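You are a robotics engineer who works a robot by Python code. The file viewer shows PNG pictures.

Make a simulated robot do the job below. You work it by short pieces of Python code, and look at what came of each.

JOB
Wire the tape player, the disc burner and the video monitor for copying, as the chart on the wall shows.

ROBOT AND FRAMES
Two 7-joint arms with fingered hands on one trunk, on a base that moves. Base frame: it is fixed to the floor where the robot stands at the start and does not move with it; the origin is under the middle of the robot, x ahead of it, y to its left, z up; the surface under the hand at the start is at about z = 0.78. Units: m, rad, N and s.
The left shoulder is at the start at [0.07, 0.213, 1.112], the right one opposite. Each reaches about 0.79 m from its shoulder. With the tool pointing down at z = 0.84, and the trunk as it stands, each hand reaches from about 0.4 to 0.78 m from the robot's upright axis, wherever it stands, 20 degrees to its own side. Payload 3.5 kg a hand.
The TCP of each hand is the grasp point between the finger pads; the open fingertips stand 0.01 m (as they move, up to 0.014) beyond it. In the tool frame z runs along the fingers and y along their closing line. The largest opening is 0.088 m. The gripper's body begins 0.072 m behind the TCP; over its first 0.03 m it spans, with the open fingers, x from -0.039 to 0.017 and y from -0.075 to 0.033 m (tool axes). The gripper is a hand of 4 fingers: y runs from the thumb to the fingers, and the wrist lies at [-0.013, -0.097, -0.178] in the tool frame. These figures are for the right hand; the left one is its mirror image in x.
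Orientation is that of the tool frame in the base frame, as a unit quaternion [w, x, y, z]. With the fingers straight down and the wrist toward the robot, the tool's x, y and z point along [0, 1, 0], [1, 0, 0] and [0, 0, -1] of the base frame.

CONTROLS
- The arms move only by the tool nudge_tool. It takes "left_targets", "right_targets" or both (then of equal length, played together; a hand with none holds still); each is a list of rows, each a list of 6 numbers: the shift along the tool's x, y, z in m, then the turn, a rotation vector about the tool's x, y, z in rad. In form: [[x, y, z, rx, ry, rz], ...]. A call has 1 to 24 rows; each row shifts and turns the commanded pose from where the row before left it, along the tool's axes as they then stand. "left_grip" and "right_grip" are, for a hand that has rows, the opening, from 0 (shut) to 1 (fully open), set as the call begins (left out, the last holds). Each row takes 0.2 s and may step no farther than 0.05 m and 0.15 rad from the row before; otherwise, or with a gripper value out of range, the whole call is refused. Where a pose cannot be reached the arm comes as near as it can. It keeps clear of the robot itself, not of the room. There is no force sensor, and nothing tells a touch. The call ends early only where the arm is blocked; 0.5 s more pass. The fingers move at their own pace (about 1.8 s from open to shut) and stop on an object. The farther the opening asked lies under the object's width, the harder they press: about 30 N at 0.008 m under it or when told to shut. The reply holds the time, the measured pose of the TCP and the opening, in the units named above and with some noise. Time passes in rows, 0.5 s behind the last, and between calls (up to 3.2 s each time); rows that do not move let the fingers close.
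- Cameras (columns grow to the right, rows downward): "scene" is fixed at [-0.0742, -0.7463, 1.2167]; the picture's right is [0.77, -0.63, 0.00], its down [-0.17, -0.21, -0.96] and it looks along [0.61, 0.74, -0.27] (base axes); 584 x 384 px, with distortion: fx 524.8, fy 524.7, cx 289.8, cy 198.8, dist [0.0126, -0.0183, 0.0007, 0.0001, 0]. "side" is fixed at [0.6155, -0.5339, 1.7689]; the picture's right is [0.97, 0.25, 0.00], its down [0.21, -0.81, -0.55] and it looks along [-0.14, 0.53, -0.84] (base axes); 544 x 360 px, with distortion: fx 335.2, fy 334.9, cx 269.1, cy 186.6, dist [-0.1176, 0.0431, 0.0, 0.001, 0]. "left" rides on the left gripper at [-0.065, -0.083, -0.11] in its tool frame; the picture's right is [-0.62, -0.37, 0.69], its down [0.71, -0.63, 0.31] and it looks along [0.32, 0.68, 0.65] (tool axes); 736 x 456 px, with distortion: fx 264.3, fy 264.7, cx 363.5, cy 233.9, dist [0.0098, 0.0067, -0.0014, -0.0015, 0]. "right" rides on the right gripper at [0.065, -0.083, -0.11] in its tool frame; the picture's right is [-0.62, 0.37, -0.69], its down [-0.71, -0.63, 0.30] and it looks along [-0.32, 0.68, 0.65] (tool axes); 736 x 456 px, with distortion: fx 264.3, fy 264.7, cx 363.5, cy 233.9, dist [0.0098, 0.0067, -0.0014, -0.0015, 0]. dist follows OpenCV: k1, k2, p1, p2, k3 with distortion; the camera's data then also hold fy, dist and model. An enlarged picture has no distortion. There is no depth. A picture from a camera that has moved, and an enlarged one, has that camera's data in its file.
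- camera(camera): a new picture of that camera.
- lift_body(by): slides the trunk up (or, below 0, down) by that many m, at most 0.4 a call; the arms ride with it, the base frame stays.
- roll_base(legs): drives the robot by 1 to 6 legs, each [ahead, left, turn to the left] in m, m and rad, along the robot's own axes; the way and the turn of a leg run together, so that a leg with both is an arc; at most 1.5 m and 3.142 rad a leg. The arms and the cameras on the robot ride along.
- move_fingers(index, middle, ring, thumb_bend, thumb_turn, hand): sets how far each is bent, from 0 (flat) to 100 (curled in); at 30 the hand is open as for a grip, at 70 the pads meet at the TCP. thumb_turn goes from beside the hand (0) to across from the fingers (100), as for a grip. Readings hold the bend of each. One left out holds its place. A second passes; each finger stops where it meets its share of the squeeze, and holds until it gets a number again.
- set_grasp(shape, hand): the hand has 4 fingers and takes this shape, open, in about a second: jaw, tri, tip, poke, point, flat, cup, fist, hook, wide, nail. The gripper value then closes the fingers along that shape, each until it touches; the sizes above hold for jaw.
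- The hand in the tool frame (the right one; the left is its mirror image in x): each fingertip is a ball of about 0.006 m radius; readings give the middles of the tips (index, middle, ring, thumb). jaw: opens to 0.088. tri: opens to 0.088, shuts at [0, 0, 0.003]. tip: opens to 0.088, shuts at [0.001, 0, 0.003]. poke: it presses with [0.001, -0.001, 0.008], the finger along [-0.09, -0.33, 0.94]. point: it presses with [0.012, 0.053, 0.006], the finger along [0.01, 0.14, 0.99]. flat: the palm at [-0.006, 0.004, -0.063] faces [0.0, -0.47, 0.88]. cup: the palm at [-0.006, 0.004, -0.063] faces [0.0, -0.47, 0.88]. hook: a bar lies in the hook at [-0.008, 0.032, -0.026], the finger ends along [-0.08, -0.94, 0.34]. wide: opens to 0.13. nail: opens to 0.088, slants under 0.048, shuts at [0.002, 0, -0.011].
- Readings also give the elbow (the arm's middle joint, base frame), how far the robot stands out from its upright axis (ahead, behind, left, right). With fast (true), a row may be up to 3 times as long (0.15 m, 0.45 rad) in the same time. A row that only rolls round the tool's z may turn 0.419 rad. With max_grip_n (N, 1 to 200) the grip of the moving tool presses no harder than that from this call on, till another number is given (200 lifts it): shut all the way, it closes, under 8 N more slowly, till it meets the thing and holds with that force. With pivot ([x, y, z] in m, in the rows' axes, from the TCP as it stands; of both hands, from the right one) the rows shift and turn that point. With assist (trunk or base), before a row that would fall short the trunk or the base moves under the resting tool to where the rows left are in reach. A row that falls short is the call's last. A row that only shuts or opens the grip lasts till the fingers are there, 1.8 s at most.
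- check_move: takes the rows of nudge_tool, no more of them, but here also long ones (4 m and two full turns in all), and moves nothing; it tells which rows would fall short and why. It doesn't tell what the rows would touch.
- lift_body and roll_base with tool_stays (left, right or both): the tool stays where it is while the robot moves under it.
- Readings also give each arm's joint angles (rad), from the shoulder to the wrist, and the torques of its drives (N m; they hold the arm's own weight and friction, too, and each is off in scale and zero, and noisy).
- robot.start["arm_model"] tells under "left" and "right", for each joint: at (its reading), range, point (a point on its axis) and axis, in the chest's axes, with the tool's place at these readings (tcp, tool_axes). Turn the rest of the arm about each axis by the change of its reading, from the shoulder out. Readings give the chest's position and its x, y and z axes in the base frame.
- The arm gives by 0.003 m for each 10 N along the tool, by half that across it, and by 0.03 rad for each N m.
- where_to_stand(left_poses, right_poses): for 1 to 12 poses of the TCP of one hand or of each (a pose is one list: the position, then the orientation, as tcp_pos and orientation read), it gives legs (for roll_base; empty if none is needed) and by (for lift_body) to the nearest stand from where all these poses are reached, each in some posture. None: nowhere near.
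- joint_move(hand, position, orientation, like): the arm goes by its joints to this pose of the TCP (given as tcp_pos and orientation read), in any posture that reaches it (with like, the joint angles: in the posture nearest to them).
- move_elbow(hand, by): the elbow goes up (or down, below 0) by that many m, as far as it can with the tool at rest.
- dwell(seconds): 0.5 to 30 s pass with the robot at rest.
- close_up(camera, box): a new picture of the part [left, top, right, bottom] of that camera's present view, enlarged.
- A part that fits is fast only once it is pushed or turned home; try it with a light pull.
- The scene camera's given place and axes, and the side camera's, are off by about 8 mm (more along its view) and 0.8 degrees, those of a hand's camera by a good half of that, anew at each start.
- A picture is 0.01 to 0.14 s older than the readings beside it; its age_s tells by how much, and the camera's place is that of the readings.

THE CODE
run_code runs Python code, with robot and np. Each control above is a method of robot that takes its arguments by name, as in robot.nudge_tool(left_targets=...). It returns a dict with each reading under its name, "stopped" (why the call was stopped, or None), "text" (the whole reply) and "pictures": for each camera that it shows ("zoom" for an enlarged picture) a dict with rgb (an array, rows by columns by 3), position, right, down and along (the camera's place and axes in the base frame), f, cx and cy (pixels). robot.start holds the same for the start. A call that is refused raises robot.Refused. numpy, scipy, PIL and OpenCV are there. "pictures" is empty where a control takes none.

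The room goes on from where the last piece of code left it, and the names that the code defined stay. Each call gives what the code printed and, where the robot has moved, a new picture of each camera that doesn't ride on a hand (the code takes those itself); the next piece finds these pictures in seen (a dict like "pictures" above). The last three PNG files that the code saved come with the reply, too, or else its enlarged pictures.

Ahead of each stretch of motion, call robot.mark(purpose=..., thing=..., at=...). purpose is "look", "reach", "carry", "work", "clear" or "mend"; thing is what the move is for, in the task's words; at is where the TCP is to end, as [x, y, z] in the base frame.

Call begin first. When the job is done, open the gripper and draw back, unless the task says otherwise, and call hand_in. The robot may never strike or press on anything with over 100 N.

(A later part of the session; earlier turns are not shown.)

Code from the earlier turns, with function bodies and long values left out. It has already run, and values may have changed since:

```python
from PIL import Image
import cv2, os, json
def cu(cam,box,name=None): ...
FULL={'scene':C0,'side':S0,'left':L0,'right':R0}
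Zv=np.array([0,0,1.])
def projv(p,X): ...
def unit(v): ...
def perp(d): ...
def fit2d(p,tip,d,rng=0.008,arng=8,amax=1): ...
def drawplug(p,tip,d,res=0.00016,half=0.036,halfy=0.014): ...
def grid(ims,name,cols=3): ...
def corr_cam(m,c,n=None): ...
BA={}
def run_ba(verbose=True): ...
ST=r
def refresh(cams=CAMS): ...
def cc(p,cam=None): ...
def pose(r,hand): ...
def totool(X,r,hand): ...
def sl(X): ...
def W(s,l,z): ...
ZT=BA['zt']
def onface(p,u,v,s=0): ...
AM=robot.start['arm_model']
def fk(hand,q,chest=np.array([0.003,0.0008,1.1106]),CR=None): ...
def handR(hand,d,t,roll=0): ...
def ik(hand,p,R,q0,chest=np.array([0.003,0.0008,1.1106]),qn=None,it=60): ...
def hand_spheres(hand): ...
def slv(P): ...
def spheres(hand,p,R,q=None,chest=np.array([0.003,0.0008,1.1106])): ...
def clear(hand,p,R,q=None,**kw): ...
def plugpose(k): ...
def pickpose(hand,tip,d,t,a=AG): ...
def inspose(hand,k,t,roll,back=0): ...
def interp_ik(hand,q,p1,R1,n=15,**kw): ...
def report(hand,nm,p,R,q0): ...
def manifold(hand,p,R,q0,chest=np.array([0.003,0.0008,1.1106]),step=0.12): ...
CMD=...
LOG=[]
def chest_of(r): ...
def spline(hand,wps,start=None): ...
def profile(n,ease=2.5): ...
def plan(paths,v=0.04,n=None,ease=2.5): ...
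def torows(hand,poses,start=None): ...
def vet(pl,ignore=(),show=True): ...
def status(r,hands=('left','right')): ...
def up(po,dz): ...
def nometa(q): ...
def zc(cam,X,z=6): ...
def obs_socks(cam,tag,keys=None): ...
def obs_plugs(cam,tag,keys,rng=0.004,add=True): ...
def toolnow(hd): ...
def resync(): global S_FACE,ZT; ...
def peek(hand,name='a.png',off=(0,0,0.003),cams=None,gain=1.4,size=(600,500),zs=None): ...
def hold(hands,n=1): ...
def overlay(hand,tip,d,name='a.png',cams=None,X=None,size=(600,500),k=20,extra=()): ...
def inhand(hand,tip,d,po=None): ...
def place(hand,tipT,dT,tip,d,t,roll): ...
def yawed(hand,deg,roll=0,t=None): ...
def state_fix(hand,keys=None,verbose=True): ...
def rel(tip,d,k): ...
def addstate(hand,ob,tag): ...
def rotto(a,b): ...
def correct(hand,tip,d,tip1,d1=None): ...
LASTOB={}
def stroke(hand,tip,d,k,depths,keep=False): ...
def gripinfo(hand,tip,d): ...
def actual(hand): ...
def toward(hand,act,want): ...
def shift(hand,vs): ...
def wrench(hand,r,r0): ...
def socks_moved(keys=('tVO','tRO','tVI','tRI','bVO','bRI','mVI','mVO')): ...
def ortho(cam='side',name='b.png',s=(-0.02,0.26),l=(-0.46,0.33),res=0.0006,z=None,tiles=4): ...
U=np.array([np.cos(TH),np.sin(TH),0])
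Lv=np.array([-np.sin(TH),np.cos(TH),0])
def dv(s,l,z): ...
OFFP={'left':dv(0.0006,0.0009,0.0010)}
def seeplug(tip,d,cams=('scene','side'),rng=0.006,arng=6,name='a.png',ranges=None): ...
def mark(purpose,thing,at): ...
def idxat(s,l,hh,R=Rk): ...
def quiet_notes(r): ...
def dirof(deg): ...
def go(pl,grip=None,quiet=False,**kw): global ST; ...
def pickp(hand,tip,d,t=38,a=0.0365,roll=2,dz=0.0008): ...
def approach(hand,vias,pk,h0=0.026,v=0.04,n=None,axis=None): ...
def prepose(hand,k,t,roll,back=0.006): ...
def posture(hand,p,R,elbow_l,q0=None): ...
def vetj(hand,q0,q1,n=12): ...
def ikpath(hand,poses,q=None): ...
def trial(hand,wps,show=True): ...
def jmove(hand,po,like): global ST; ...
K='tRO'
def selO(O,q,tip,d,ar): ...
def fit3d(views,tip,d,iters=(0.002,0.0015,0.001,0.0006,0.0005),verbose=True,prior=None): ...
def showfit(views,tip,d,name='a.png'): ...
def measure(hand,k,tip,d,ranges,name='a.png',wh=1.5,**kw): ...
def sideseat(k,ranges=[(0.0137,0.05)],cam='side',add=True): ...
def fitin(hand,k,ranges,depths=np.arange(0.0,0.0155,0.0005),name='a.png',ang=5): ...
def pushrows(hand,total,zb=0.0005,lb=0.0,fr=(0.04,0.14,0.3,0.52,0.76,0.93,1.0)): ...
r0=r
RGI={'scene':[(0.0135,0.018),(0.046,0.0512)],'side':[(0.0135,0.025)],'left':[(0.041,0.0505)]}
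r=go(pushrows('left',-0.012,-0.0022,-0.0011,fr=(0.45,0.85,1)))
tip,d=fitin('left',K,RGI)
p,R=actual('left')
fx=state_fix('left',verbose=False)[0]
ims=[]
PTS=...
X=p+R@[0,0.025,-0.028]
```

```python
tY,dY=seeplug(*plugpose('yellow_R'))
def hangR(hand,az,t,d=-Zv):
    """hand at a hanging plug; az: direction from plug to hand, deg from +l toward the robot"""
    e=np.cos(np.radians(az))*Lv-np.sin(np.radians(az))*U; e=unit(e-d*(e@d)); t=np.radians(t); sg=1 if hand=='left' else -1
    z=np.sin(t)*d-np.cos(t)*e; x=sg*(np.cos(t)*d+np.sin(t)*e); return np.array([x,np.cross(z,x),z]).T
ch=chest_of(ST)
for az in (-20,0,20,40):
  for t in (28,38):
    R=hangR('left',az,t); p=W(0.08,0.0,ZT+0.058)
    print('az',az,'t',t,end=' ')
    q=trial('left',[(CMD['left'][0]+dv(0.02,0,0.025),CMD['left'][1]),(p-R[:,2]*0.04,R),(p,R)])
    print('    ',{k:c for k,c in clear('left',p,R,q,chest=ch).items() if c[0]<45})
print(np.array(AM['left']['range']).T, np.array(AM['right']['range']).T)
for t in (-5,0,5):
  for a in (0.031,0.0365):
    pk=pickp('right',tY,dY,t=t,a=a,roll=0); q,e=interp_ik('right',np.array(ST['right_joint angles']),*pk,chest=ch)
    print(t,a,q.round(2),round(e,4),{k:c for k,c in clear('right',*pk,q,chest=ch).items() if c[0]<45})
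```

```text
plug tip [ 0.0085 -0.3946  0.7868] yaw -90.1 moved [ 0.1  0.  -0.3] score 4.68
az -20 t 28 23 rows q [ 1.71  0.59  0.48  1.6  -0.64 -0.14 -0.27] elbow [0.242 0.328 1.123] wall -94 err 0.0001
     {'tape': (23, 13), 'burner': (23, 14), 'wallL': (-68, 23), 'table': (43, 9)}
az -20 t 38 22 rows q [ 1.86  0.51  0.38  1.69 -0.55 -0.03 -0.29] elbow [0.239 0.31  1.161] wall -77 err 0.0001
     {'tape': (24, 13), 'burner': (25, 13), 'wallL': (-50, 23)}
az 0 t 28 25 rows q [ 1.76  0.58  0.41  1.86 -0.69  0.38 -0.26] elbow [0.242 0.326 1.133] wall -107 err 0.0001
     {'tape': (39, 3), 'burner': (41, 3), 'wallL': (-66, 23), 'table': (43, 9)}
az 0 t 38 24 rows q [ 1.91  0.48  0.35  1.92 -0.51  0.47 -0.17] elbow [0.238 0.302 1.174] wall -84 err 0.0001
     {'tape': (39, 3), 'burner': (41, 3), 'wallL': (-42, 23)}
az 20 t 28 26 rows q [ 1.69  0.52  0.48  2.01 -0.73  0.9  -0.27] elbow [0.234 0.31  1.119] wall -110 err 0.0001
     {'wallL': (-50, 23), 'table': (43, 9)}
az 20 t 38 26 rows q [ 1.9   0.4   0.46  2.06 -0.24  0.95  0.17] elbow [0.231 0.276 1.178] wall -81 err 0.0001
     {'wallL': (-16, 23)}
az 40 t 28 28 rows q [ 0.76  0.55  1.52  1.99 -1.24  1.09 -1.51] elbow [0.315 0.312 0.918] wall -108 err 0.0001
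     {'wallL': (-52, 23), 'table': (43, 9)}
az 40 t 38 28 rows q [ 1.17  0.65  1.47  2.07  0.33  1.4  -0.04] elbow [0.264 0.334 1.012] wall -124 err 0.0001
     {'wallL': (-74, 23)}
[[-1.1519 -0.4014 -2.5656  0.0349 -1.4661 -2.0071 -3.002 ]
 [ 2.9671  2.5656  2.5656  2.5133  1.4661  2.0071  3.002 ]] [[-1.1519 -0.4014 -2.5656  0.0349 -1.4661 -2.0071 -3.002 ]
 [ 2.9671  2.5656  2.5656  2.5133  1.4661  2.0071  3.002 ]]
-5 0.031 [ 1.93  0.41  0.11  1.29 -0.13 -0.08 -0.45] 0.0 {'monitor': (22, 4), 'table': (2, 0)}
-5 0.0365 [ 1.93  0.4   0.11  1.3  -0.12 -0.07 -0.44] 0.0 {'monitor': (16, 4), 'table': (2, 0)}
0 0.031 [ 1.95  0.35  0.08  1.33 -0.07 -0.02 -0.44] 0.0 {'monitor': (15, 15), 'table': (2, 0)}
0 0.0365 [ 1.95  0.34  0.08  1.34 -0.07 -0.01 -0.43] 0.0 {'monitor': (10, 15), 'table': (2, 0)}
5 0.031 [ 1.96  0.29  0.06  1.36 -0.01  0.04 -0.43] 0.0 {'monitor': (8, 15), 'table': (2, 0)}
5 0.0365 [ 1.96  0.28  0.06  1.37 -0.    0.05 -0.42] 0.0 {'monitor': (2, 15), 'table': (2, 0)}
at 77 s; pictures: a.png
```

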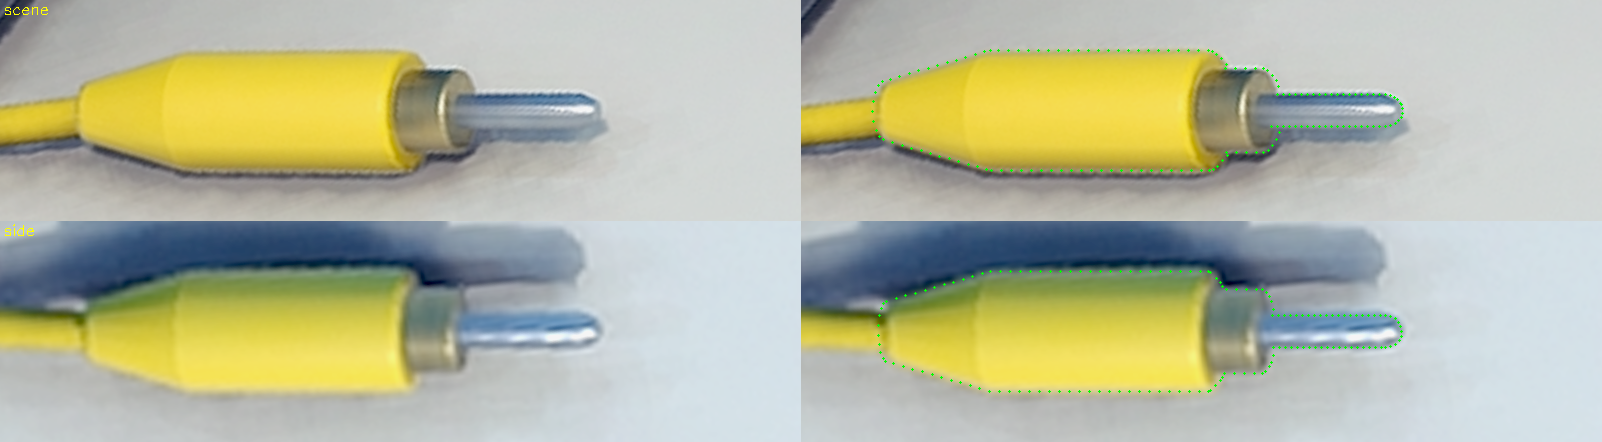

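```python
def man2(hand,p,R,q0,n=30,step=0.12):
    ch=chest_of(ST); q0,e=interp_ik(hand,q0,p,R,chest=ch); out=[]; rg=np.array(AM[hand]['range'])
    for sg in (-1,1):
        q=q0.copy(); prev=None; br=[]
        for i in range(n):
            P,Rr,pts,ax=fk(hand,q,ch); J=np.vstack([np.cross(ax,P-pts).T,ax.T]); nn=np.linalg.svd(J)[2][-1]
            nn=nn*(sg*np.sign(nn[2]) if prev is None else np.sign(nn@prev)); prev=nn; q2=q+nn*step
            if (q2<rg[:,0]).any() or (q2>rg[:,1]).any(): break
            q,e=ik(hand,p,R,q2,ch); br.append(q)
        out=br[::-1]+[q0] if sg<0 else out+br
    return out
q0=np.array(ST['left_joint angles'])
for az,t,l in [(0,30,0.0),(0,38,0.0),(0,38,-0.04),(20,38,0.0),(-20,38,0.0)]:
    R=hangR('left',az,t); p=W(0.08,l,ZT+0.058); print('az',az,'t',t,'l',l)
    for q in man2('left',p,R,q0)[::3]:
        c=clear('left',p,R,q,chest=ch)['wallL']
        if c[0]>-10: print('   ',q.round(2),sl(fk('left',q,ch)[2][3]).round(3),c)
for cmdd,r in LOG[-45:]:
    print(r['clock'],sl(np.array(r['left_tcp_pos'])).round(3),np.round(r['left_joint angles'],2),sl(r['left_elbow']).round(3))
```

```text
az 0 t 30 l 0.0
    [ 1.77 -0.3  -0.57  1.76 -1.46  0.87  0.29] [0.235 0.101 1.144] (51, 27)
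    [ 1.84 -0.13 -0.36  1.79 -1.3   0.75  0.19] [0.225 0.143 1.164] (51, 27)
    [ 1.87  0.05 -0.16  1.81 -1.14  0.63  0.08] [0.221 0.192 1.173] (51, 27)
    [ 1.88  0.25  0.04  1.84 -0.96  0.53 -0.04] [0.223 0.243 1.171] (17, 23)
az 0 t 38 l 0.0
    [ 1.89 -0.35 -0.51  1.84 -1.24  0.82  0.38] [0.247 0.085 1.177] (51, 27)
    [ 1.95 -0.17 -0.31  1.87 -1.09  0.71  0.26] [0.236 0.131 1.196] (51, 27)
    [ 1.98  0.03 -0.11  1.89 -0.92  0.62  0.13] [0.23  0.183 1.204] (51, 27)
    [ 1.97  0.23  0.08  1.91 -0.75  0.55  0.  ] [0.229 0.237 1.199] (23, 23)
az 0 t 38 l -0.04
    [ 1.96 -0.4  -0.36  1.84 -1.01  0.83  0.52] [0.258 0.07  1.191] (51, 27)
    [ 1.99 -0.2  -0.16  1.85 -0.89  0.73  0.37] [0.242 0.119 1.205] (51, 27)
    [ 1.99  0.    0.03  1.87 -0.74  0.65  0.21] [0.231 0.172 1.206] (51, 27)
    [ 1.95  0.2   0.23  1.88 -0.59  0.59  0.06] [0.227 0.225 1.195] (35, 23)
az 20 t 38 l 0.0
    [ 2.09 -0.39 -0.11  2.06 -0.38  1.05  1.02] [0.272 0.066 1.223] (51, 27)
    [ 2.08 -0.17  0.03  2.06 -0.37  1.02  0.78] [0.25  0.123 1.228] (51, 27)
    [ 2.04  0.05  0.17  2.06 -0.33  0.99  0.54] [0.236 0.182 1.22 ] (51, 27)
    [ 1.97  0.26  0.33  2.06 -0.28  0.97  0.32] [0.23  0.24  1.199] (20, 23)
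az -20 t 38 l 0.0
    [ 1.78 -0.23 -0.62  1.52 -1.45  0.51  0.24] [0.229 0.12  1.149] (51, 22)
    [ 1.85 -0.1  -0.41  1.57 -1.29  0.36  0.15] [0.224 0.155 1.169] (47, 22)
    [ 1.9   0.06 -0.2   1.61 -1.11  0.23  0.05] [0.222 0.195 1.18 ] (44, 22)
    [ 1.91  0.22 -0.    1.64 -0.92  0.12 -0.06] [0.225 0.238 1.182] (22, 23)
4.7 [0.073 0.198 0.83 ] [ 2.19 -0.19  0.18  1.96  0.69  0.26  0.2 ] [0.271 0.115 1.255]
5.9 [0.075 0.198 0.789] [ 2.06 -0.21  0.15  1.89  0.71  0.31  0.25] [0.252 0.11  1.221]
7.4 [0.075 0.199 0.79 ] [ 2.06 -0.21  0.15  1.89  0.71  0.31  0.25] [0.252 0.111 1.221]
8.7 [0.074 0.198 0.809] [ 2.12 -0.2   0.16  1.93  0.7   0.29  0.23] [0.259 0.111 1.241]
11.4 [0.063 0.181 0.828] [ 2.28  0.06 -0.1   2.   -0.23  0.3  -1.35] [0.272 0.198 1.281]
12.8 [0.046 0.178 0.828] [ 2.23  0.1  -0.19  1.85 -0.46  0.05 -1.82] [0.26  0.211 1.268]
14.3 [0.036 0.177 0.825] [ 2.21  0.11 -0.2   1.8  -0.48  0.01 -1.86] [0.257 0.214 1.264]
15.8 [0.029 0.174 0.826] [ 2.19  0.11 -0.19  1.77 -0.48  0.   -1.85] [0.256 0.213 1.26 ]
17.5 [0.018 0.176 0.829] [ 2.17  0.12 -0.2   1.68 -0.51 -0.11 -1.86] [0.251 0.216 1.258]
19.5 [0.027 0.178 0.821] [ 2.17  0.12 -0.2   1.72 -0.51 -0.07 -1.88] [0.254 0.218 1.251]
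20.5 [0.027 0.179 0.82 ] [ 2.18  0.11 -0.19  1.76 -0.46  0.   -1.8 ] [0.254 0.213 1.257]
21.6 [0.027 0.177 0.821] [ 2.18  0.1  -0.19  1.75 -0.46 -0.   -1.8 ] [0.255 0.213 1.256]
23.0 [0.024 0.179 0.819] [ 2.17  0.11 -0.18  1.72 -0.46 -0.02 -1.78] [0.25  0.211 1.252]
24.1 [0.021 0.18  0.818] [ 2.16  0.11 -0.18  1.7  -0.46 -0.04 -1.78] [0.25  0.217 1.252]
25.2 [0.022 0.184 0.812] [ 2.16  0.11 -0.19  1.72 -0.46 -0.01 -1.8 ] [0.247 0.214 1.249]
27.3 [0.03  0.178 0.823] [ 2.19  0.1  -0.19  1.77 -0.46  0.01 -1.8 ] [0.255 0.211 1.255]
28.2 [0.031 0.179 0.824] [ 2.2   0.1  -0.19  1.78 -0.46  0.   -1.8 ] [0.257 0.211 1.262]
29.5 [0.027 0.177 0.825] [ 2.19  0.1  -0.19  1.74 -0.46 -0.03 -1.78] [0.255 0.213 1.255]
30.3 [0.023 0.176 0.826] [ 2.18  0.1  -0.19  1.71 -0.46 -0.05 -1.78] [0.253 0.212 1.255]
31.4 [0.025 0.178 0.824] [ 2.19  0.1  -0.19  1.75 -0.46 -0.01 -1.79] [0.257 0.208 1.256]
33.5 [0.04  0.183 0.843] [ 2.27  0.1  -0.21  1.84 -0.48 -0.01 -1.81] [0.265 0.214 1.279]
37.8 [0.044 0.226 0.792] [ 2.08 -0.01  0.05  1.91  0.47  0.56  0.12] [0.245 0.17  1.226]
39.4 [0.043 0.227 0.787] [ 2.06 -0.01  0.05  1.91  0.48  0.57  0.13] [0.24  0.169 1.227]
42.5 [0.059 0.21  0.796] [ 2.18  0.18  0.04  1.84  0.19  0.14 -0.1 ] [0.254 0.228 1.255]
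46.0 [0.038 0.259 0.789] [ 2.06  0.13 -0.24  1.95 -0.31  0.75 -1.21] [0.24  0.22  1.226]
47.5 [0.038 0.259 0.79 ] [ 2.07  0.13 -0.24  1.95 -0.32  0.75 -1.21] [0.238 0.22  1.225]
49.6 [0.068 0.269 0.791] [ 2.05  0.07  0.11  1.96  0.64  0.62 -0.26] [0.238 0.192 1.225]
51.9 [0.076 0.261 0.818] [ 2.15  0.06  0.13  2.05  0.67  0.59 -0.24] [0.244 0.19  1.249]
54.2 [0.22  0.179 0.788] [ 1.95 -0.37  0.48  2.29  1.27  0.32  0.8 ] [0.267 0.055 1.186]
55.7 [0.22  0.18  0.791] [ 1.95 -0.36  0.48  2.3   1.26  0.33  0.8 ] [0.266 0.058 1.189]
58.7 [0.181 0.166 0.93 ] [2.32 0.23 0.93 2.52 1.46 0.32 0.08] [0.284 0.225 1.299]
61.6 [0.111 0.149 0.89 ] [ 2.53 -0.2  -0.05  2.33 -0.16  0.57 -1.03] [0.328 0.127 1.332]
64.5 [0.043 0.143 0.824] [ 2.19  0.12 -0.15  1.92 -0.55  0.27 -1.94] [0.255 0.214 1.258]
65.4 [0.037 0.141 0.826] [ 2.18  0.13 -0.16  1.86 -0.57  0.18 -1.96] [0.255 0.218 1.258]
66.9 [0.032 0.143 0.824] [ 2.17  0.13 -0.16  1.83 -0.57  0.16 -1.96] [0.253 0.218 1.254]
68.7 [0.023 0.143 0.825] [ 2.15  0.12 -0.16  1.76 -0.56  0.1  -1.92] [0.251 0.219 1.248]
69.7 [0.014 0.144 0.831] [ 2.16  0.13 -0.16  1.74 -0.57  0.1  -1.92] [0.251 0.219 1.251]
72.2 [0.032 0.142 0.823] [ 2.16  0.13 -0.18  1.83 -0.6   0.14 -2.  ] [0.251 0.22  1.25 ]
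73.7 [0.032 0.145 0.82 ] [ 2.15  0.14 -0.18  1.81 -0.61  0.14 -2.  ] [0.25  0.222 1.25 ]
75.0 [0.029 0.145 0.823] [ 2.15  0.14 -0.18  1.78 -0.6   0.1  -1.98] [0.25  0.221 1.246]
75.8 [0.023 0.145 0.822] [ 2.14  0.14 -0.17  1.76 -0.6   0.09 -1.97] [0.248 0.221 1.246]
76.7 [0.024 0.144 0.821] [ 2.15  0.13 -0.18  1.79 -0.6   0.13 -1.99] [0.249 0.222 1.246]
at 77 s; pictures: none, as the robot has not moved
```

```python
p,R=CMD['left']
pe=p+dv(0.028,0.0,0.036)
mark('clear','red plug in tape player RIGHT OUT',pe)
go(shift('left',[U*0.002]*2),grip={'left':0.25},quiet=True)
pl=plan({'left':[(p+dv(0.008,0.0,0.016),R),(pe,R)]},v=0.02); vet(pl)
go(pl)
refresh()
q_,tt,dd,_=sideseat('tRO'); q2,tt2,dd2,_=sideseat('tLO')
q3,tt3,dd3,_=sideseat('tRO',cam='scene'); q4,tt4,dd4,_=sideseat('tLO',cam='scene')
showfit([(q_,[(0.0137,0.05)],1),(q3,[(0.0137,0.05)],1)],tt3,dd3,'a.png')
showfit([(q2,[(0.0137,0.05)],1),(q4,[(0.0137,0.05)],1)],tt4,dd4,'b.png')
```

```text
left 4 rows; ikerr 0.0000 q [ 2.29  0.12 -0.2   1.95 -0.61  0.13 -2.01] {'tape': (17, 1, 0), 'burner': (21, 9, 0), 'wallL': (31, 22, 0), 'table': (35, 0, 0)} | ['every row is in reach']
left slz [0.056  0.142  0.8569] dev mm [ 0.9 -1.7 -0.8] rot [0.003 0.    0.002] gap 0.0229 idx [-0.0003  0.017   0.0028] th [-0.0001 -0.0191  0.0033] 
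   q [2.302, 0.112, -0.202, 1.967, -0.613, 0.14, -2.011] elbow [0.272 0.219 1.285] tq [14.5, -1.87, -1.27, -1.17, -0.88, 0.18, 0.04]
clock 79.0 chest [0.0041, 0.0003, 1.1121] stopped None
tRO side axial 0.30 lateral -0.10 mm, angle 0.6, score 5.44
tLO side axial -0.05 lateral -0.25 mm, angle -1.0, score 3.42
tRO scene axial 0.00 lateral -0.10 mm, angle 0.4, score 4.81
tLO scene axial -0.05 lateral 0.25 mm, angle -0.8, score 4.11
at 79 s; pictures: scene, side, a.png, b.png
```

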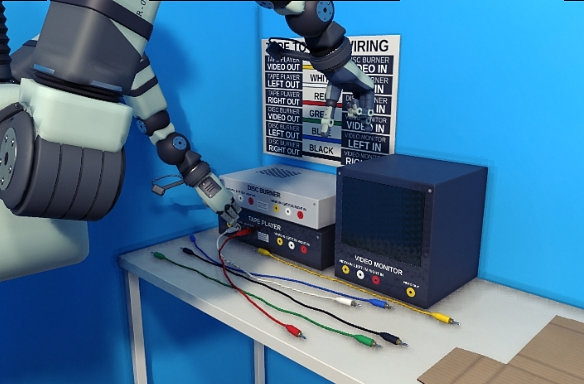

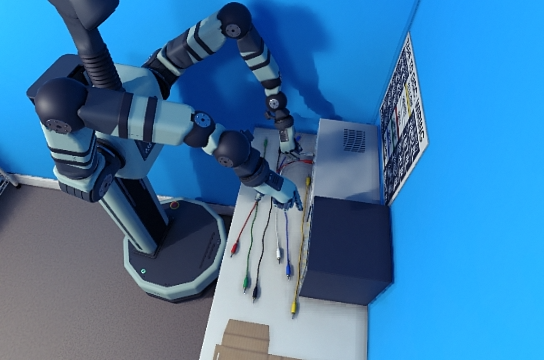

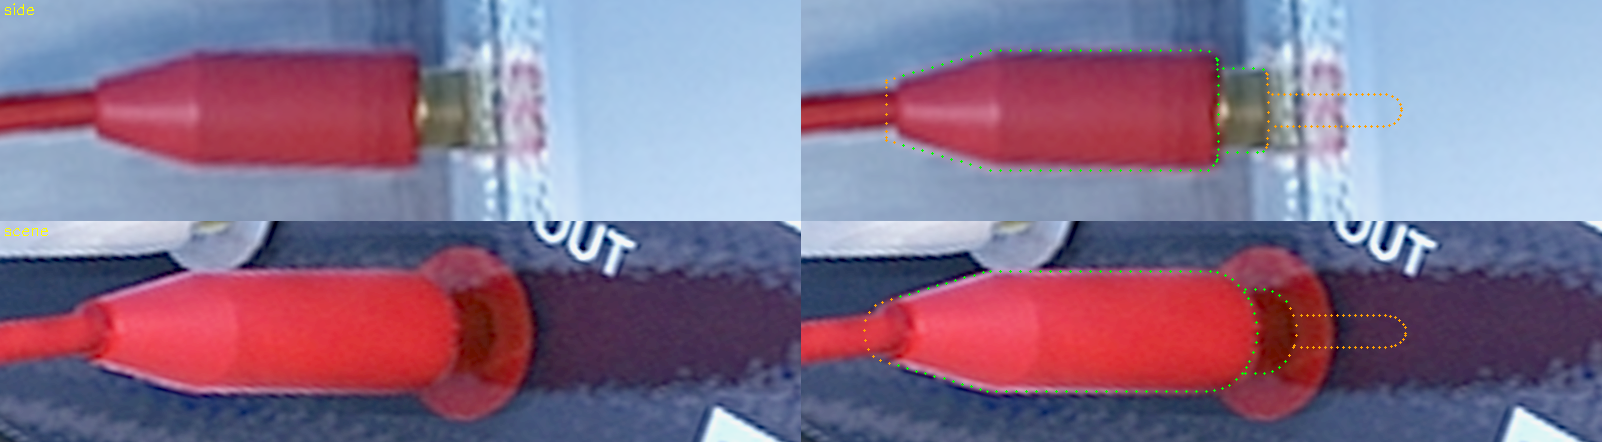

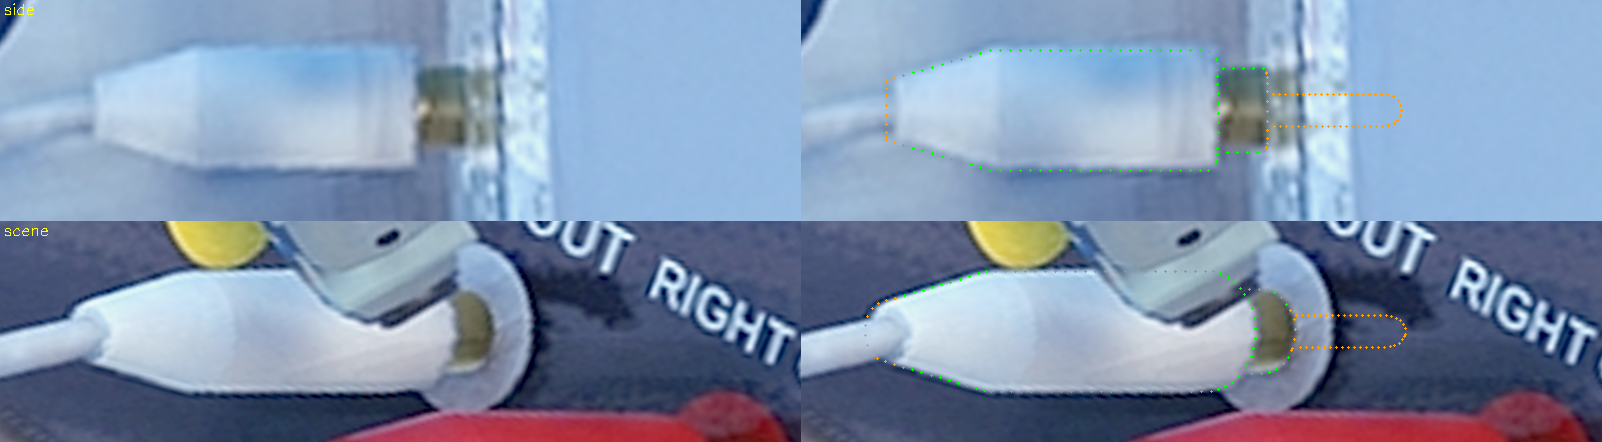

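```python
pk=pickp('right',tY,dY,t=-2,a=0.033,roll=0)
R=pk[1]
wps=[(W(0.066,-0.335,0.99),R),(W(0.022,-0.372,0.875),R),up(pk,0.022)]
pl=plan({'right':wps},v=0.042); vet(pl)
print(np.array([sl(p) for p,_ in pl['right']]).round(3))
```

```text
right 11 rows; ikerr 0.0000 q [ 2.    0.4   0.13  1.35 -0.04 -0.06 -0.48] {'monitor': (16, 15, 10), 'table': (24, 0, 10)} | ['every row is in reach']
[[ 0.085 -0.216  1.094]
 [ 0.084 -0.243  1.079]
 [ 0.08  -0.276  1.056]
 [ 0.075 -0.306  1.029]
 [ 0.068 -0.331  0.997]
 [ 0.057 -0.349  0.963]
 [ 0.042 -0.363  0.928]
 [ 0.027 -0.371  0.891]
 [ 0.016 -0.371  0.852]
 [ 0.01  -0.364  0.822]
 [ 0.008 -0.362  0.812]]
at 79 s; pictures: scene, side
```

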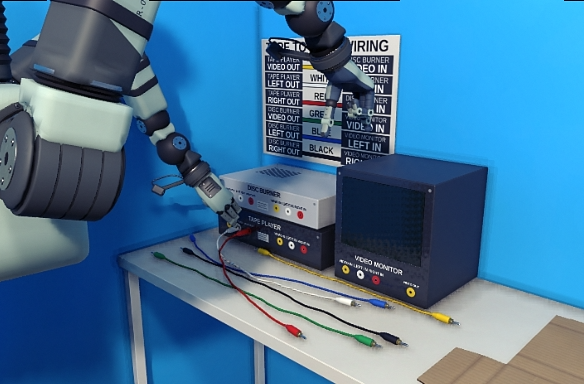

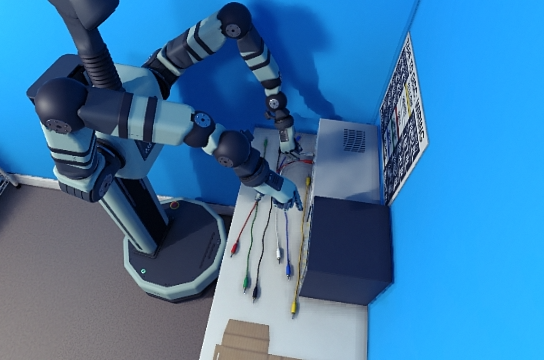

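```python
mark('reach','yellow lead, right-hand plug',pk[0])
go(pl,grip={'right':0.25})
refresh()
overlay('right',tY,dY,'a.png')
cu('scene',[250,25,410,175],'b.png')
Image.fromarray(FULL['right']['rgb']).resize((1104,684),Image.BICUBIC).save('c.png')
fx,ob,n=state_fix('right')
print(sl(toolnow('right')[0]),sl(CMD['right'][0]))
```

```text
right slz [ 0.0105 -0.3623  0.8123] dev mm [ 2.  -0.5 -0. ] rot [-0.001 -0.002 -0.006] gap 0.0195 idx [-0.0001  0.0169  0.0032] th [-0.0003 -0.017   0.0031] 
   q [2.025, 0.393, 0.106, 1.386, -0.051, -0.042, -0.466] elbow [ 0.314 -0.358  1.207] tq [15.4, -2.28, 1.77, -3.59, -0.44, 0.24, 0.0]
clock 82.3 chest [0.0037, -0.0004, 1.1109] stopped None
state fix right ['mRI', 'mVO'] [-0.6 -1.4 -1.3 -0.6  0.8 -0.4] res [ 0.1  0.  -0.1  0.2]
[ 0.0093 -0.3618  0.8122] [ 0.0085 -0.3617  0.8123]
at 82 s; pictures: scene, side, a.png, b.png, c.png
```

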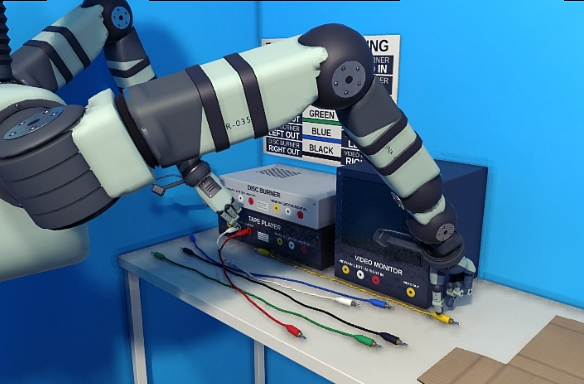

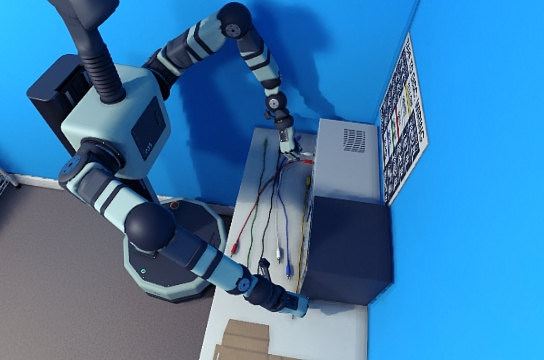

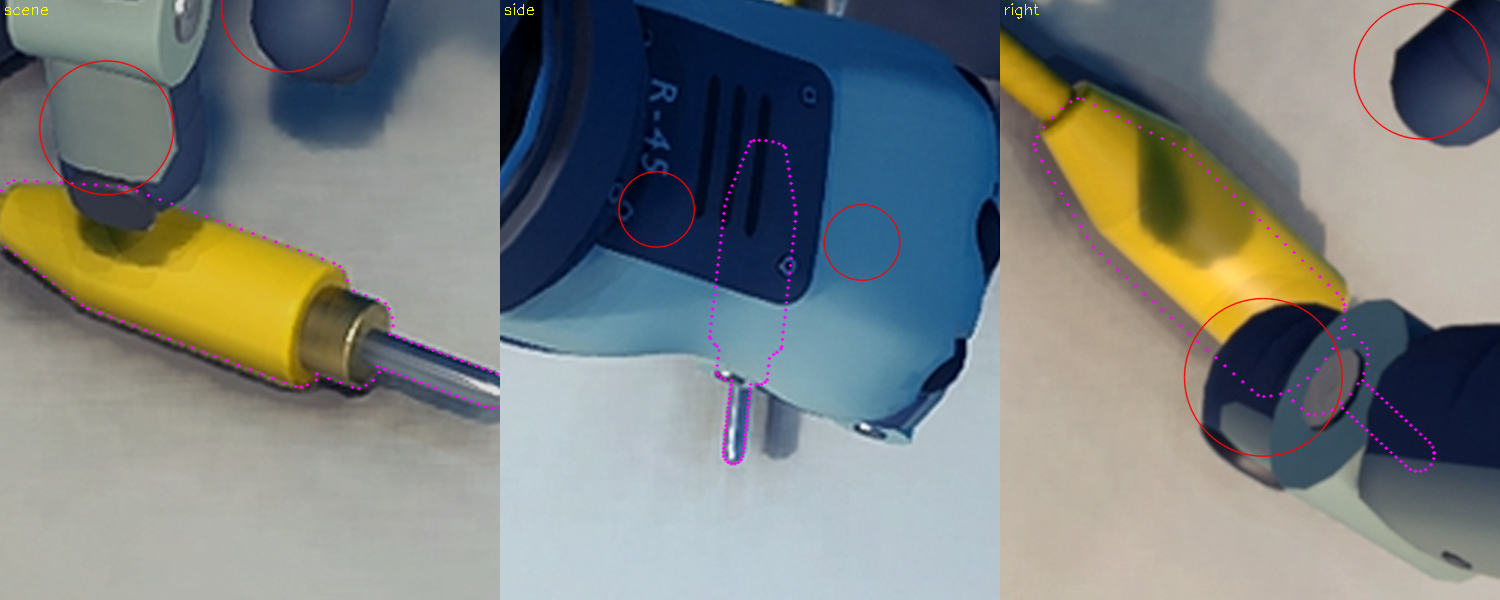

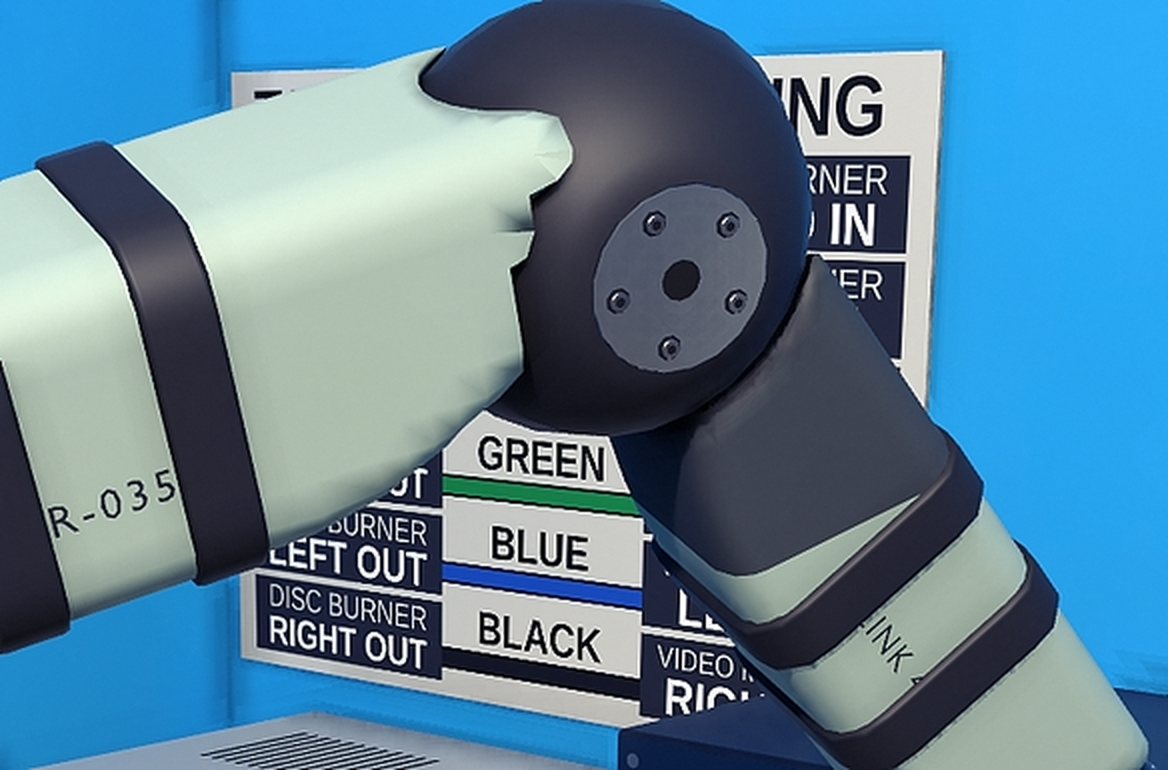

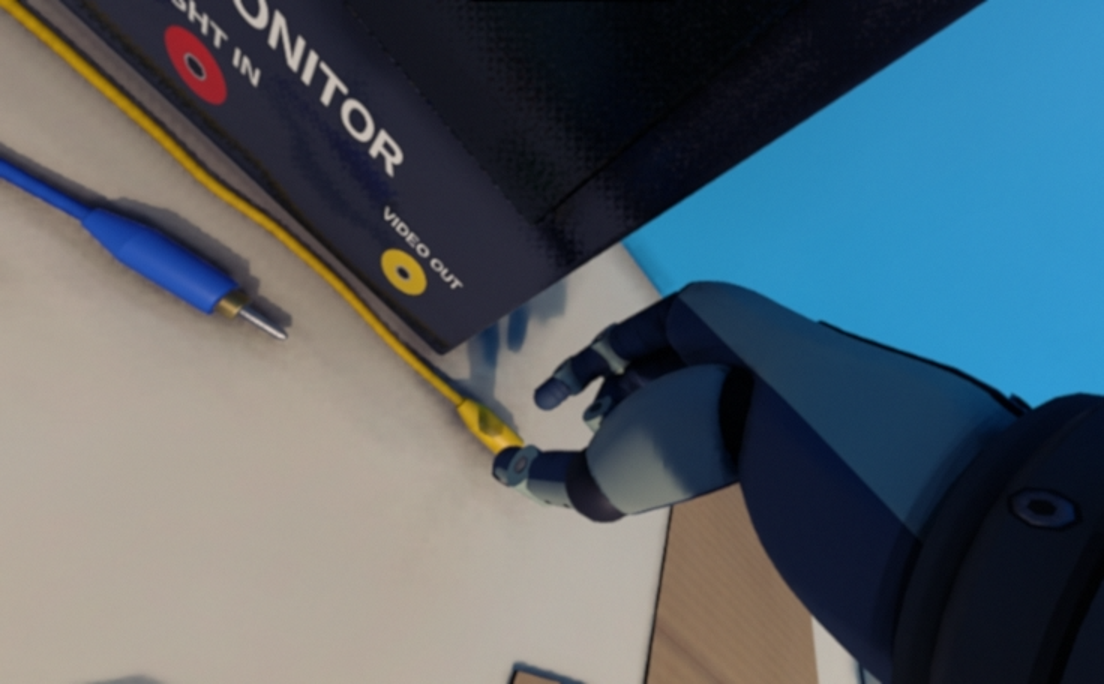

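```python
S_prev={k:v.copy() for k,v in BA['sock'].items()}
addstate('right',ob,'r1'); run_ba(); resync()
print({k:((sl(BA['sock'][k])-sl(S_prev[k]))*1000).round(1).tolist() for k in ('tVO','bVI','mVI','mRI','mVO')},ZT)
tY,dY=seeplug(tY,dY,cams=('scene','right'),rng=0.003,arng=2,ranges={'scene':[(0,0.036)],'right':[(0.033,0.052)]},name='b.png')
OFFP['right']=dv(0.0010,-0.0003,0.0)
pk=pickp('right',tY,dY,t=-2,a=0.033,roll=0,dz=0.001)
print(sl(pk[0]))
```

```text
rms 0.4385256507980883 zt 0.7807729782948742 0.0006047605608952383 sp 0.03609312441109422
scene [ 2.191  -1.9334 -9.7123  5.0425 -0.6306  3.713 ] [2.2156 1.0425 1.9288 0.7987 1.8755 0.8223]
side [ -1.3605   0.5297   0.6364   0.1313   3.2015 -12.6597] [2.7091 2.547  2.0619 2.106  2.281  2.0507]
left [-1.4228  3.177   2.8549 -2.7878 -7.161  -6.1876] [0.4267 0.3778 0.5875 1.6253 1.0933 1.3753]
right [-0.2469  0.4371 -0.3058 -0.2315  1.3611  4.0918] [0.9057 0.8293 0.9117 2.2091 2.1076 2.079 ]
b [0.5787 0.2711 0.8948 0.1102 0.1556] 6.314840278388872 [0.4905 0.3564 0.5843 1.9209 0.2507]
t [0.5776 0.2809 0.8207 0.1102 0.1756] 6.312692865992322 [0.5156 0.359  0.5889 1.8917 0.2768]
m [ 0.6173 -0.0781  0.8085  0.1106  0.1475] 6.335625792464459 [0.7094 0.6073 0.5968 2.0737 0.262 ]
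[]
{'tVO': [0.1, 0.1, -0.1], 'bVI': [0.1, 0.3, -0.2], 'mVI': [-0.0, 0.6, -0.0], 'mRI': [-0.0, 0.7, -0.0], 'mVO': [-0.1, 0.9, -0.0]} 0.7807729782948742
plug tip [ 0.0083 -0.3938  0.7868] yaw -90.1 moved [-0.8  0.1  0. ] score 4.09
[ 0.0073 -0.3606  0.7905]
at 82 s; pictures: b.png
```

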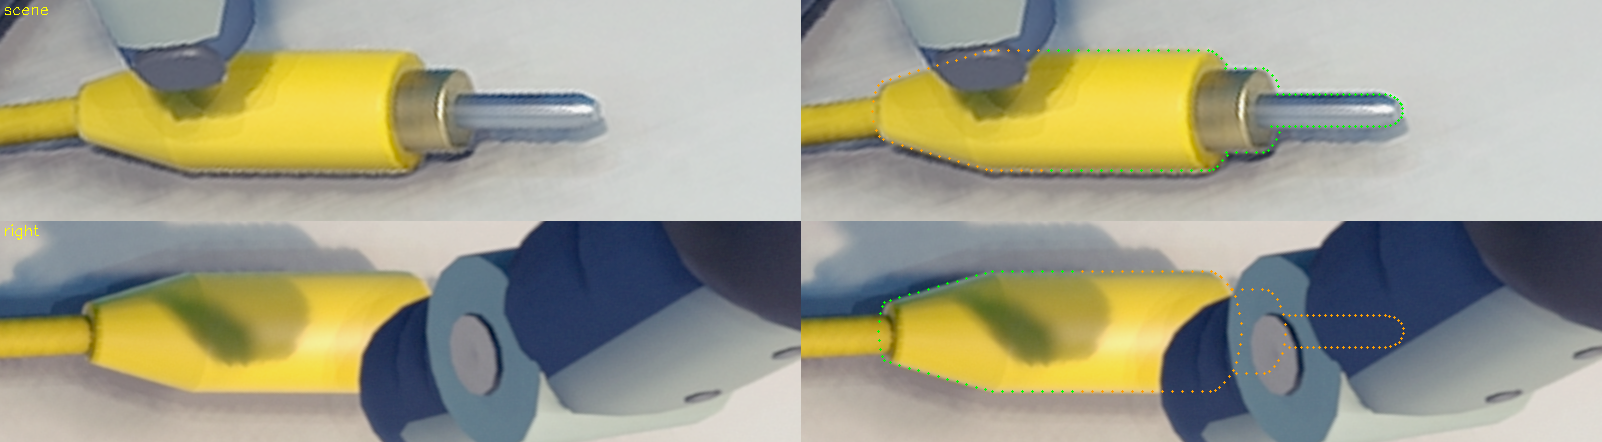

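```python
p0=CMD['right'][0]
pl={'right':[(p0+(pk[0]-p0)*f,pk[1]) for f in (0.4,0.82,1.0)]}
r0=ST
go(pl)
print(wrench('right',ST,r0))
go(hold(['right'],1),grip={'right':0.0},max_grip_n=6)
refresh()
overlay('right',tY,dY,'a.png')
gripinfo('right',tY,dY)
```

```text
right slz [ 0.0067 -0.3616  0.792 ] dev mm [-0.6 -0.9  1.5] rot [-0.001 -0.002 -0.006] gap 0.0195 idx [-0.0001  0.0169  0.0032] th [-0.0003 -0.017   0.0031] 
   q [1.957, 0.386, 0.117, 1.339, -0.065, -0.026, -0.464] elbow [ 0.308 -0.357  1.188] tq [15.09, -2.4, 1.83, -3.91, -0.56, 0.26, 0.04]
clock 83.2 chest [0.0038, -0.0004, 1.1109] stopped None
[ 0.8 -0.3  0.6]
right slz [ 0.0067 -0.3617  0.7919] dev mm [-0.6 -1.   1.4] rot [-0.001 -0.002 -0.006] gap 0.0115 idx [0.0005 0.0099 0.003 ] th [-0.0003 -0.0085  0.0016] 
   q [1.957, 0.386, 0.117, 1.339, -0.065, -0.026, -0.464] elbow [ 0.308 -0.357  1.188] tq [14.96, -2.05, 1.56, -3.9, -0.58, 0.37, 0.01]
clock 84.3 chest [0.0038, -0.0004, 1.1109] stopped None
in hand [-32.6311  -0.865    2.8698] [-0.9994  0.004  -0.0347]
   index a 33.1 up 1.0 lat 10.9 r 10.9
   thumb a 32.3 up 2.4 lat -7.5 r 7.9
at 84 s; pictures: scene, side, a.png
```

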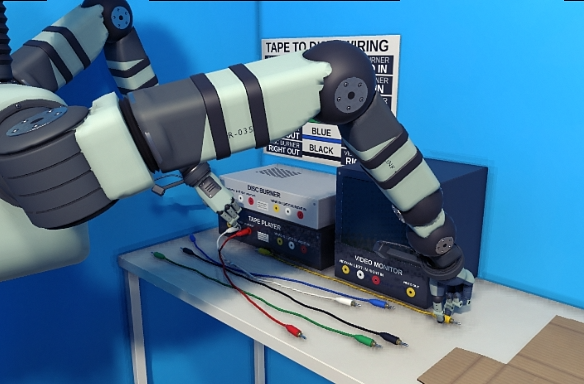

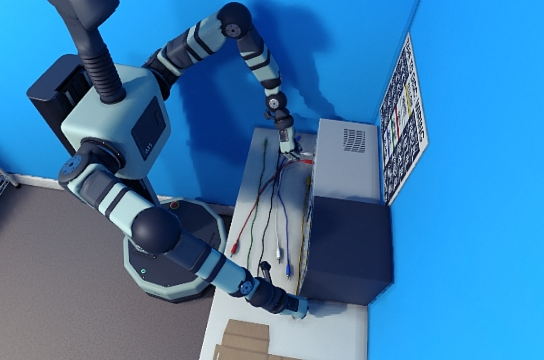

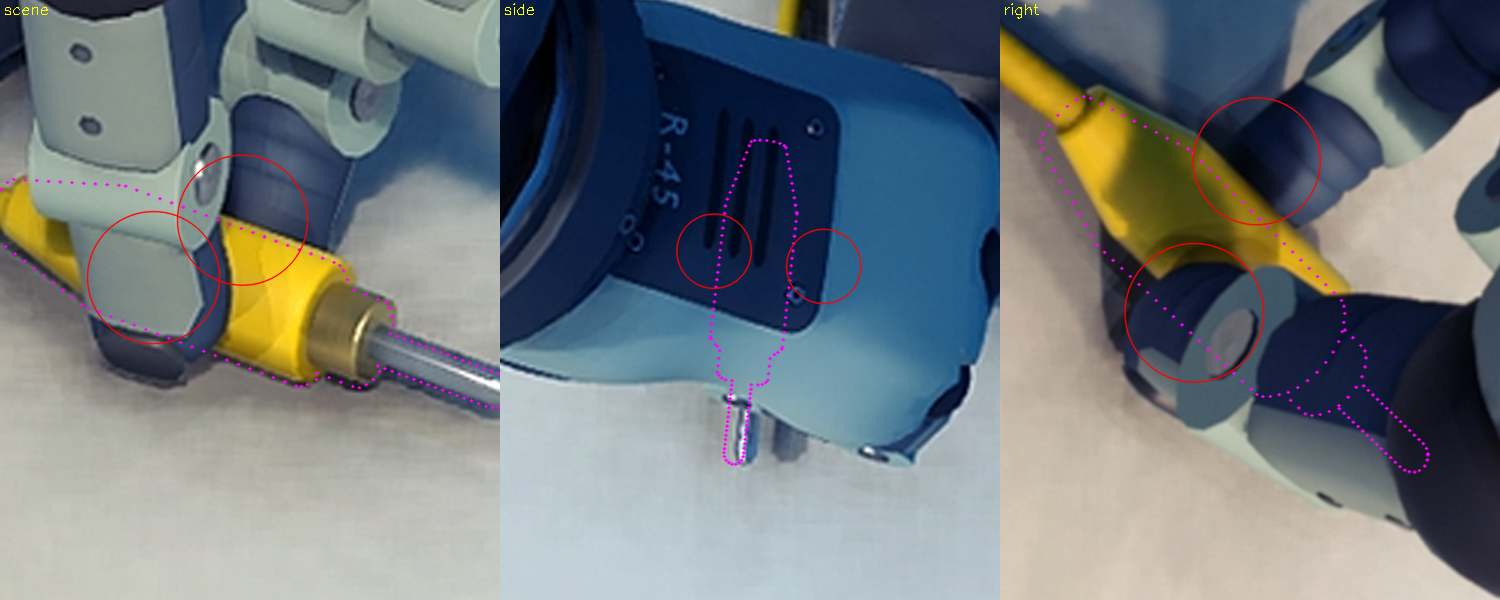

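```python
p0,R=CMD['right']
pe=p0+dv(0.018,-0.048,0.0003)
mark('carry','yellow lead, right-hand plug, out from the monitor corner',pe)
pl=plan({'right':[(p0+dv(0.008,-0.025,0.003),R),(pe,R)]},v=0.018); vet(pl)
go(pl)
refresh()
tY,dY=seeplug(tY+dv(0.0165,-0.048,0),dY,cams=('scene','right'),rng=0.004,arng=6,ranges={'scene':[(0,0.027)],'right':[(0.038,0.052)]},name='b.png')
overlay('right',tY,dY,'a.png')
```

```text
right 5 rows; ikerr 0.0001 q [ 1.95  0.48  0.06  1.3  -0.14 -0.08 -0.54] {'monitor': (19, 15, 0), 'table': (2, 0, 4)} | ['every row is in reach']
right slz [ 0.0264 -0.4091  0.7922] dev mm [ 1.1 -0.5  1.4] rot [-0.001 -0.002 -0.003] gap 0.011 idx [0.0005 0.0099 0.003 ] th [-0.0003 -0.0085  0.0016] 
   q [1.969, 0.48, 0.054, 1.325, -0.14, -0.066, -0.538] elbow [ 0.321 -0.382  1.19 ] tq [15.06, -2.21, 1.31, -3.73, -0.5, 0.36, -0.06]
clock 85.8 chest [0.0037, -0.0005, 1.1109] stopped None
plug tip [ 0.0248 -0.4411  0.7868] yaw -90.4 moved [-0.7  0.2 -0.3] score 4.13
at 86 s; pictures: scene, side, b.png, a.png
```

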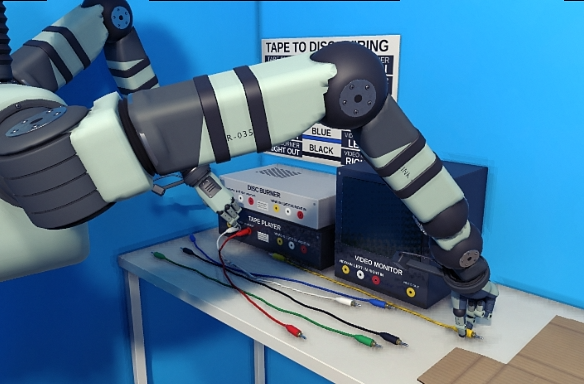

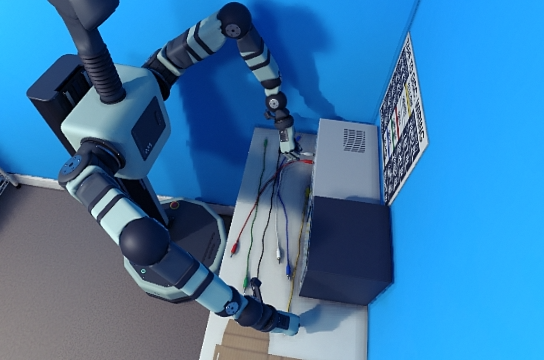

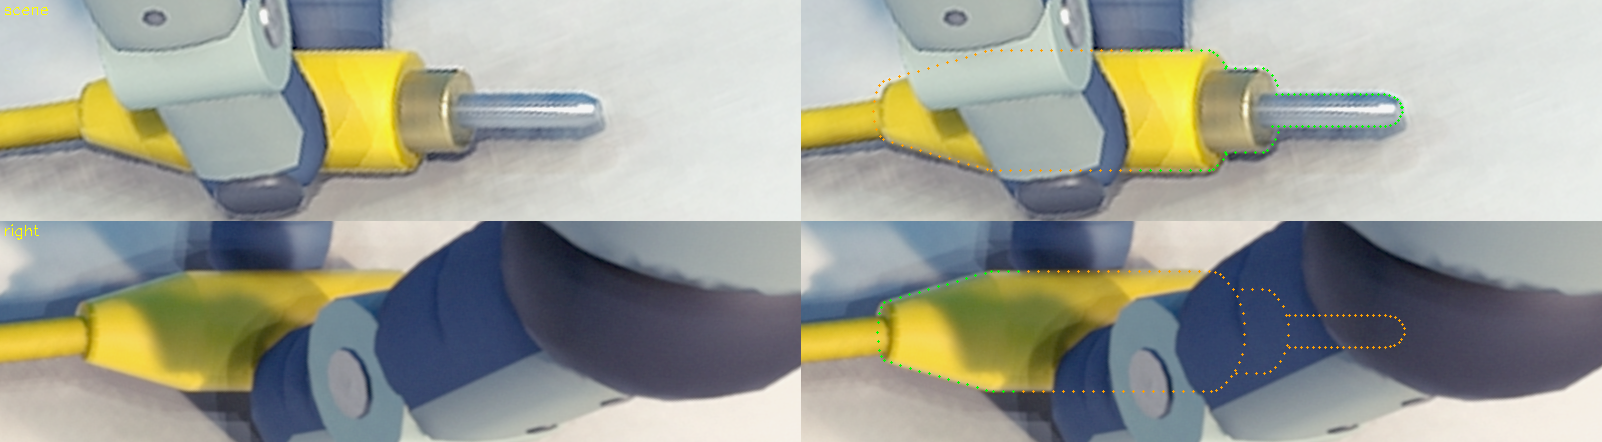

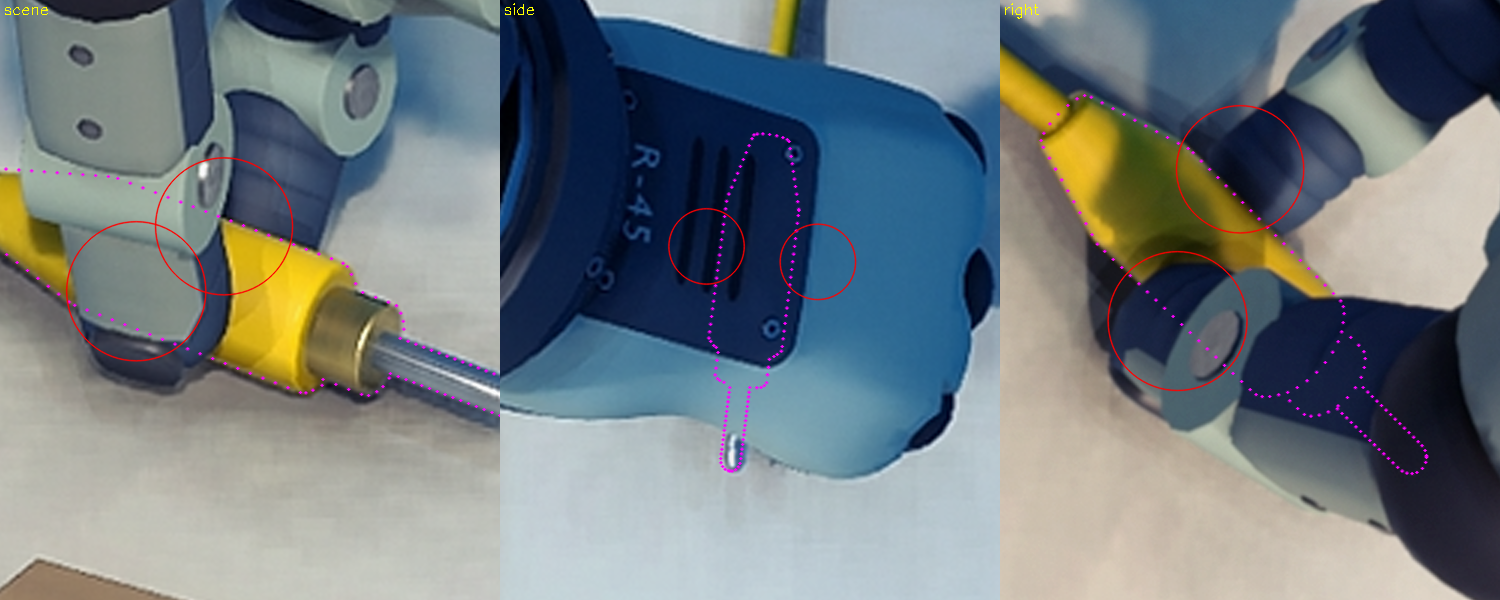

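```python
OFFP['right']=dv(0.0,-0.0005,0.0008)
pk=pickp('right',tY,dY)
p0,R0=CMD['right']
Rm=handR('right',dY,18,1)
pl=plan({'right':[((p0+pk[0])/2+Zv*0.003,Rm),pk]},v=0.046)
pl={'right':[(p0,R0)]+pl['right']}
vet(pl)
mark('reach','yellow lead, right-hand plug',pk[0])
r0=ST
go(pl,grip={'right':0.25})
refresh()
tY,dY=seeplug(tY,dY,cams=('scene','side','right'),rng=0.003,arng=4,ranges={'scene':[(0,0.03)],'side':[(0,0.024)],'right':[(0.038,0.052)]},name='b.png')
overlay('right',tY,dY,'a.png'); gripinfo('right',tY,dY)
```

```text
right 9 rows; ikerr 0.0001 q [ 1.9   0.01  0.01  1.41  0.46  0.25 -0.41] {'monitor': (10, 15, 8), 'table': (1, 0, 7)} | ['every row is in reach']
right slz [ 0.0258 -0.4024  0.7906] dev mm [1.4 0.1 1.7] rot [-0.003  0.    -0.004] gap 0.024 idx [-0.0001  0.0172  0.0027] th [-0.0007 -0.0167  0.0017] 
   q [1.916, 0.026, 0.028, 1.436, 0.48, 0.276, -0.424] elbow [ 0.276 -0.258  1.183] tq [15.29, -0.74, -0.7, -3.64, 0.53, 0.26, 0.11]
clock 88.8 chest [0.0039, 0.0002, 1.112] stopped None
plug tip [ 0.0248 -0.4412  0.7868] yaw -89.8 moved [ 0.1 -0.3  0.6] score 3.79
in hand [-28.5962   1.4493  24.5519] [-0.7878  0.0111  0.6158]
   index a 35.7 up -0.3 lat 16.1 r 16.2
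   thumb a 36.3 up 0.8 lat -17.7 r 17.8
at 89 s; pictures: scene, side, b.png, a.png
```

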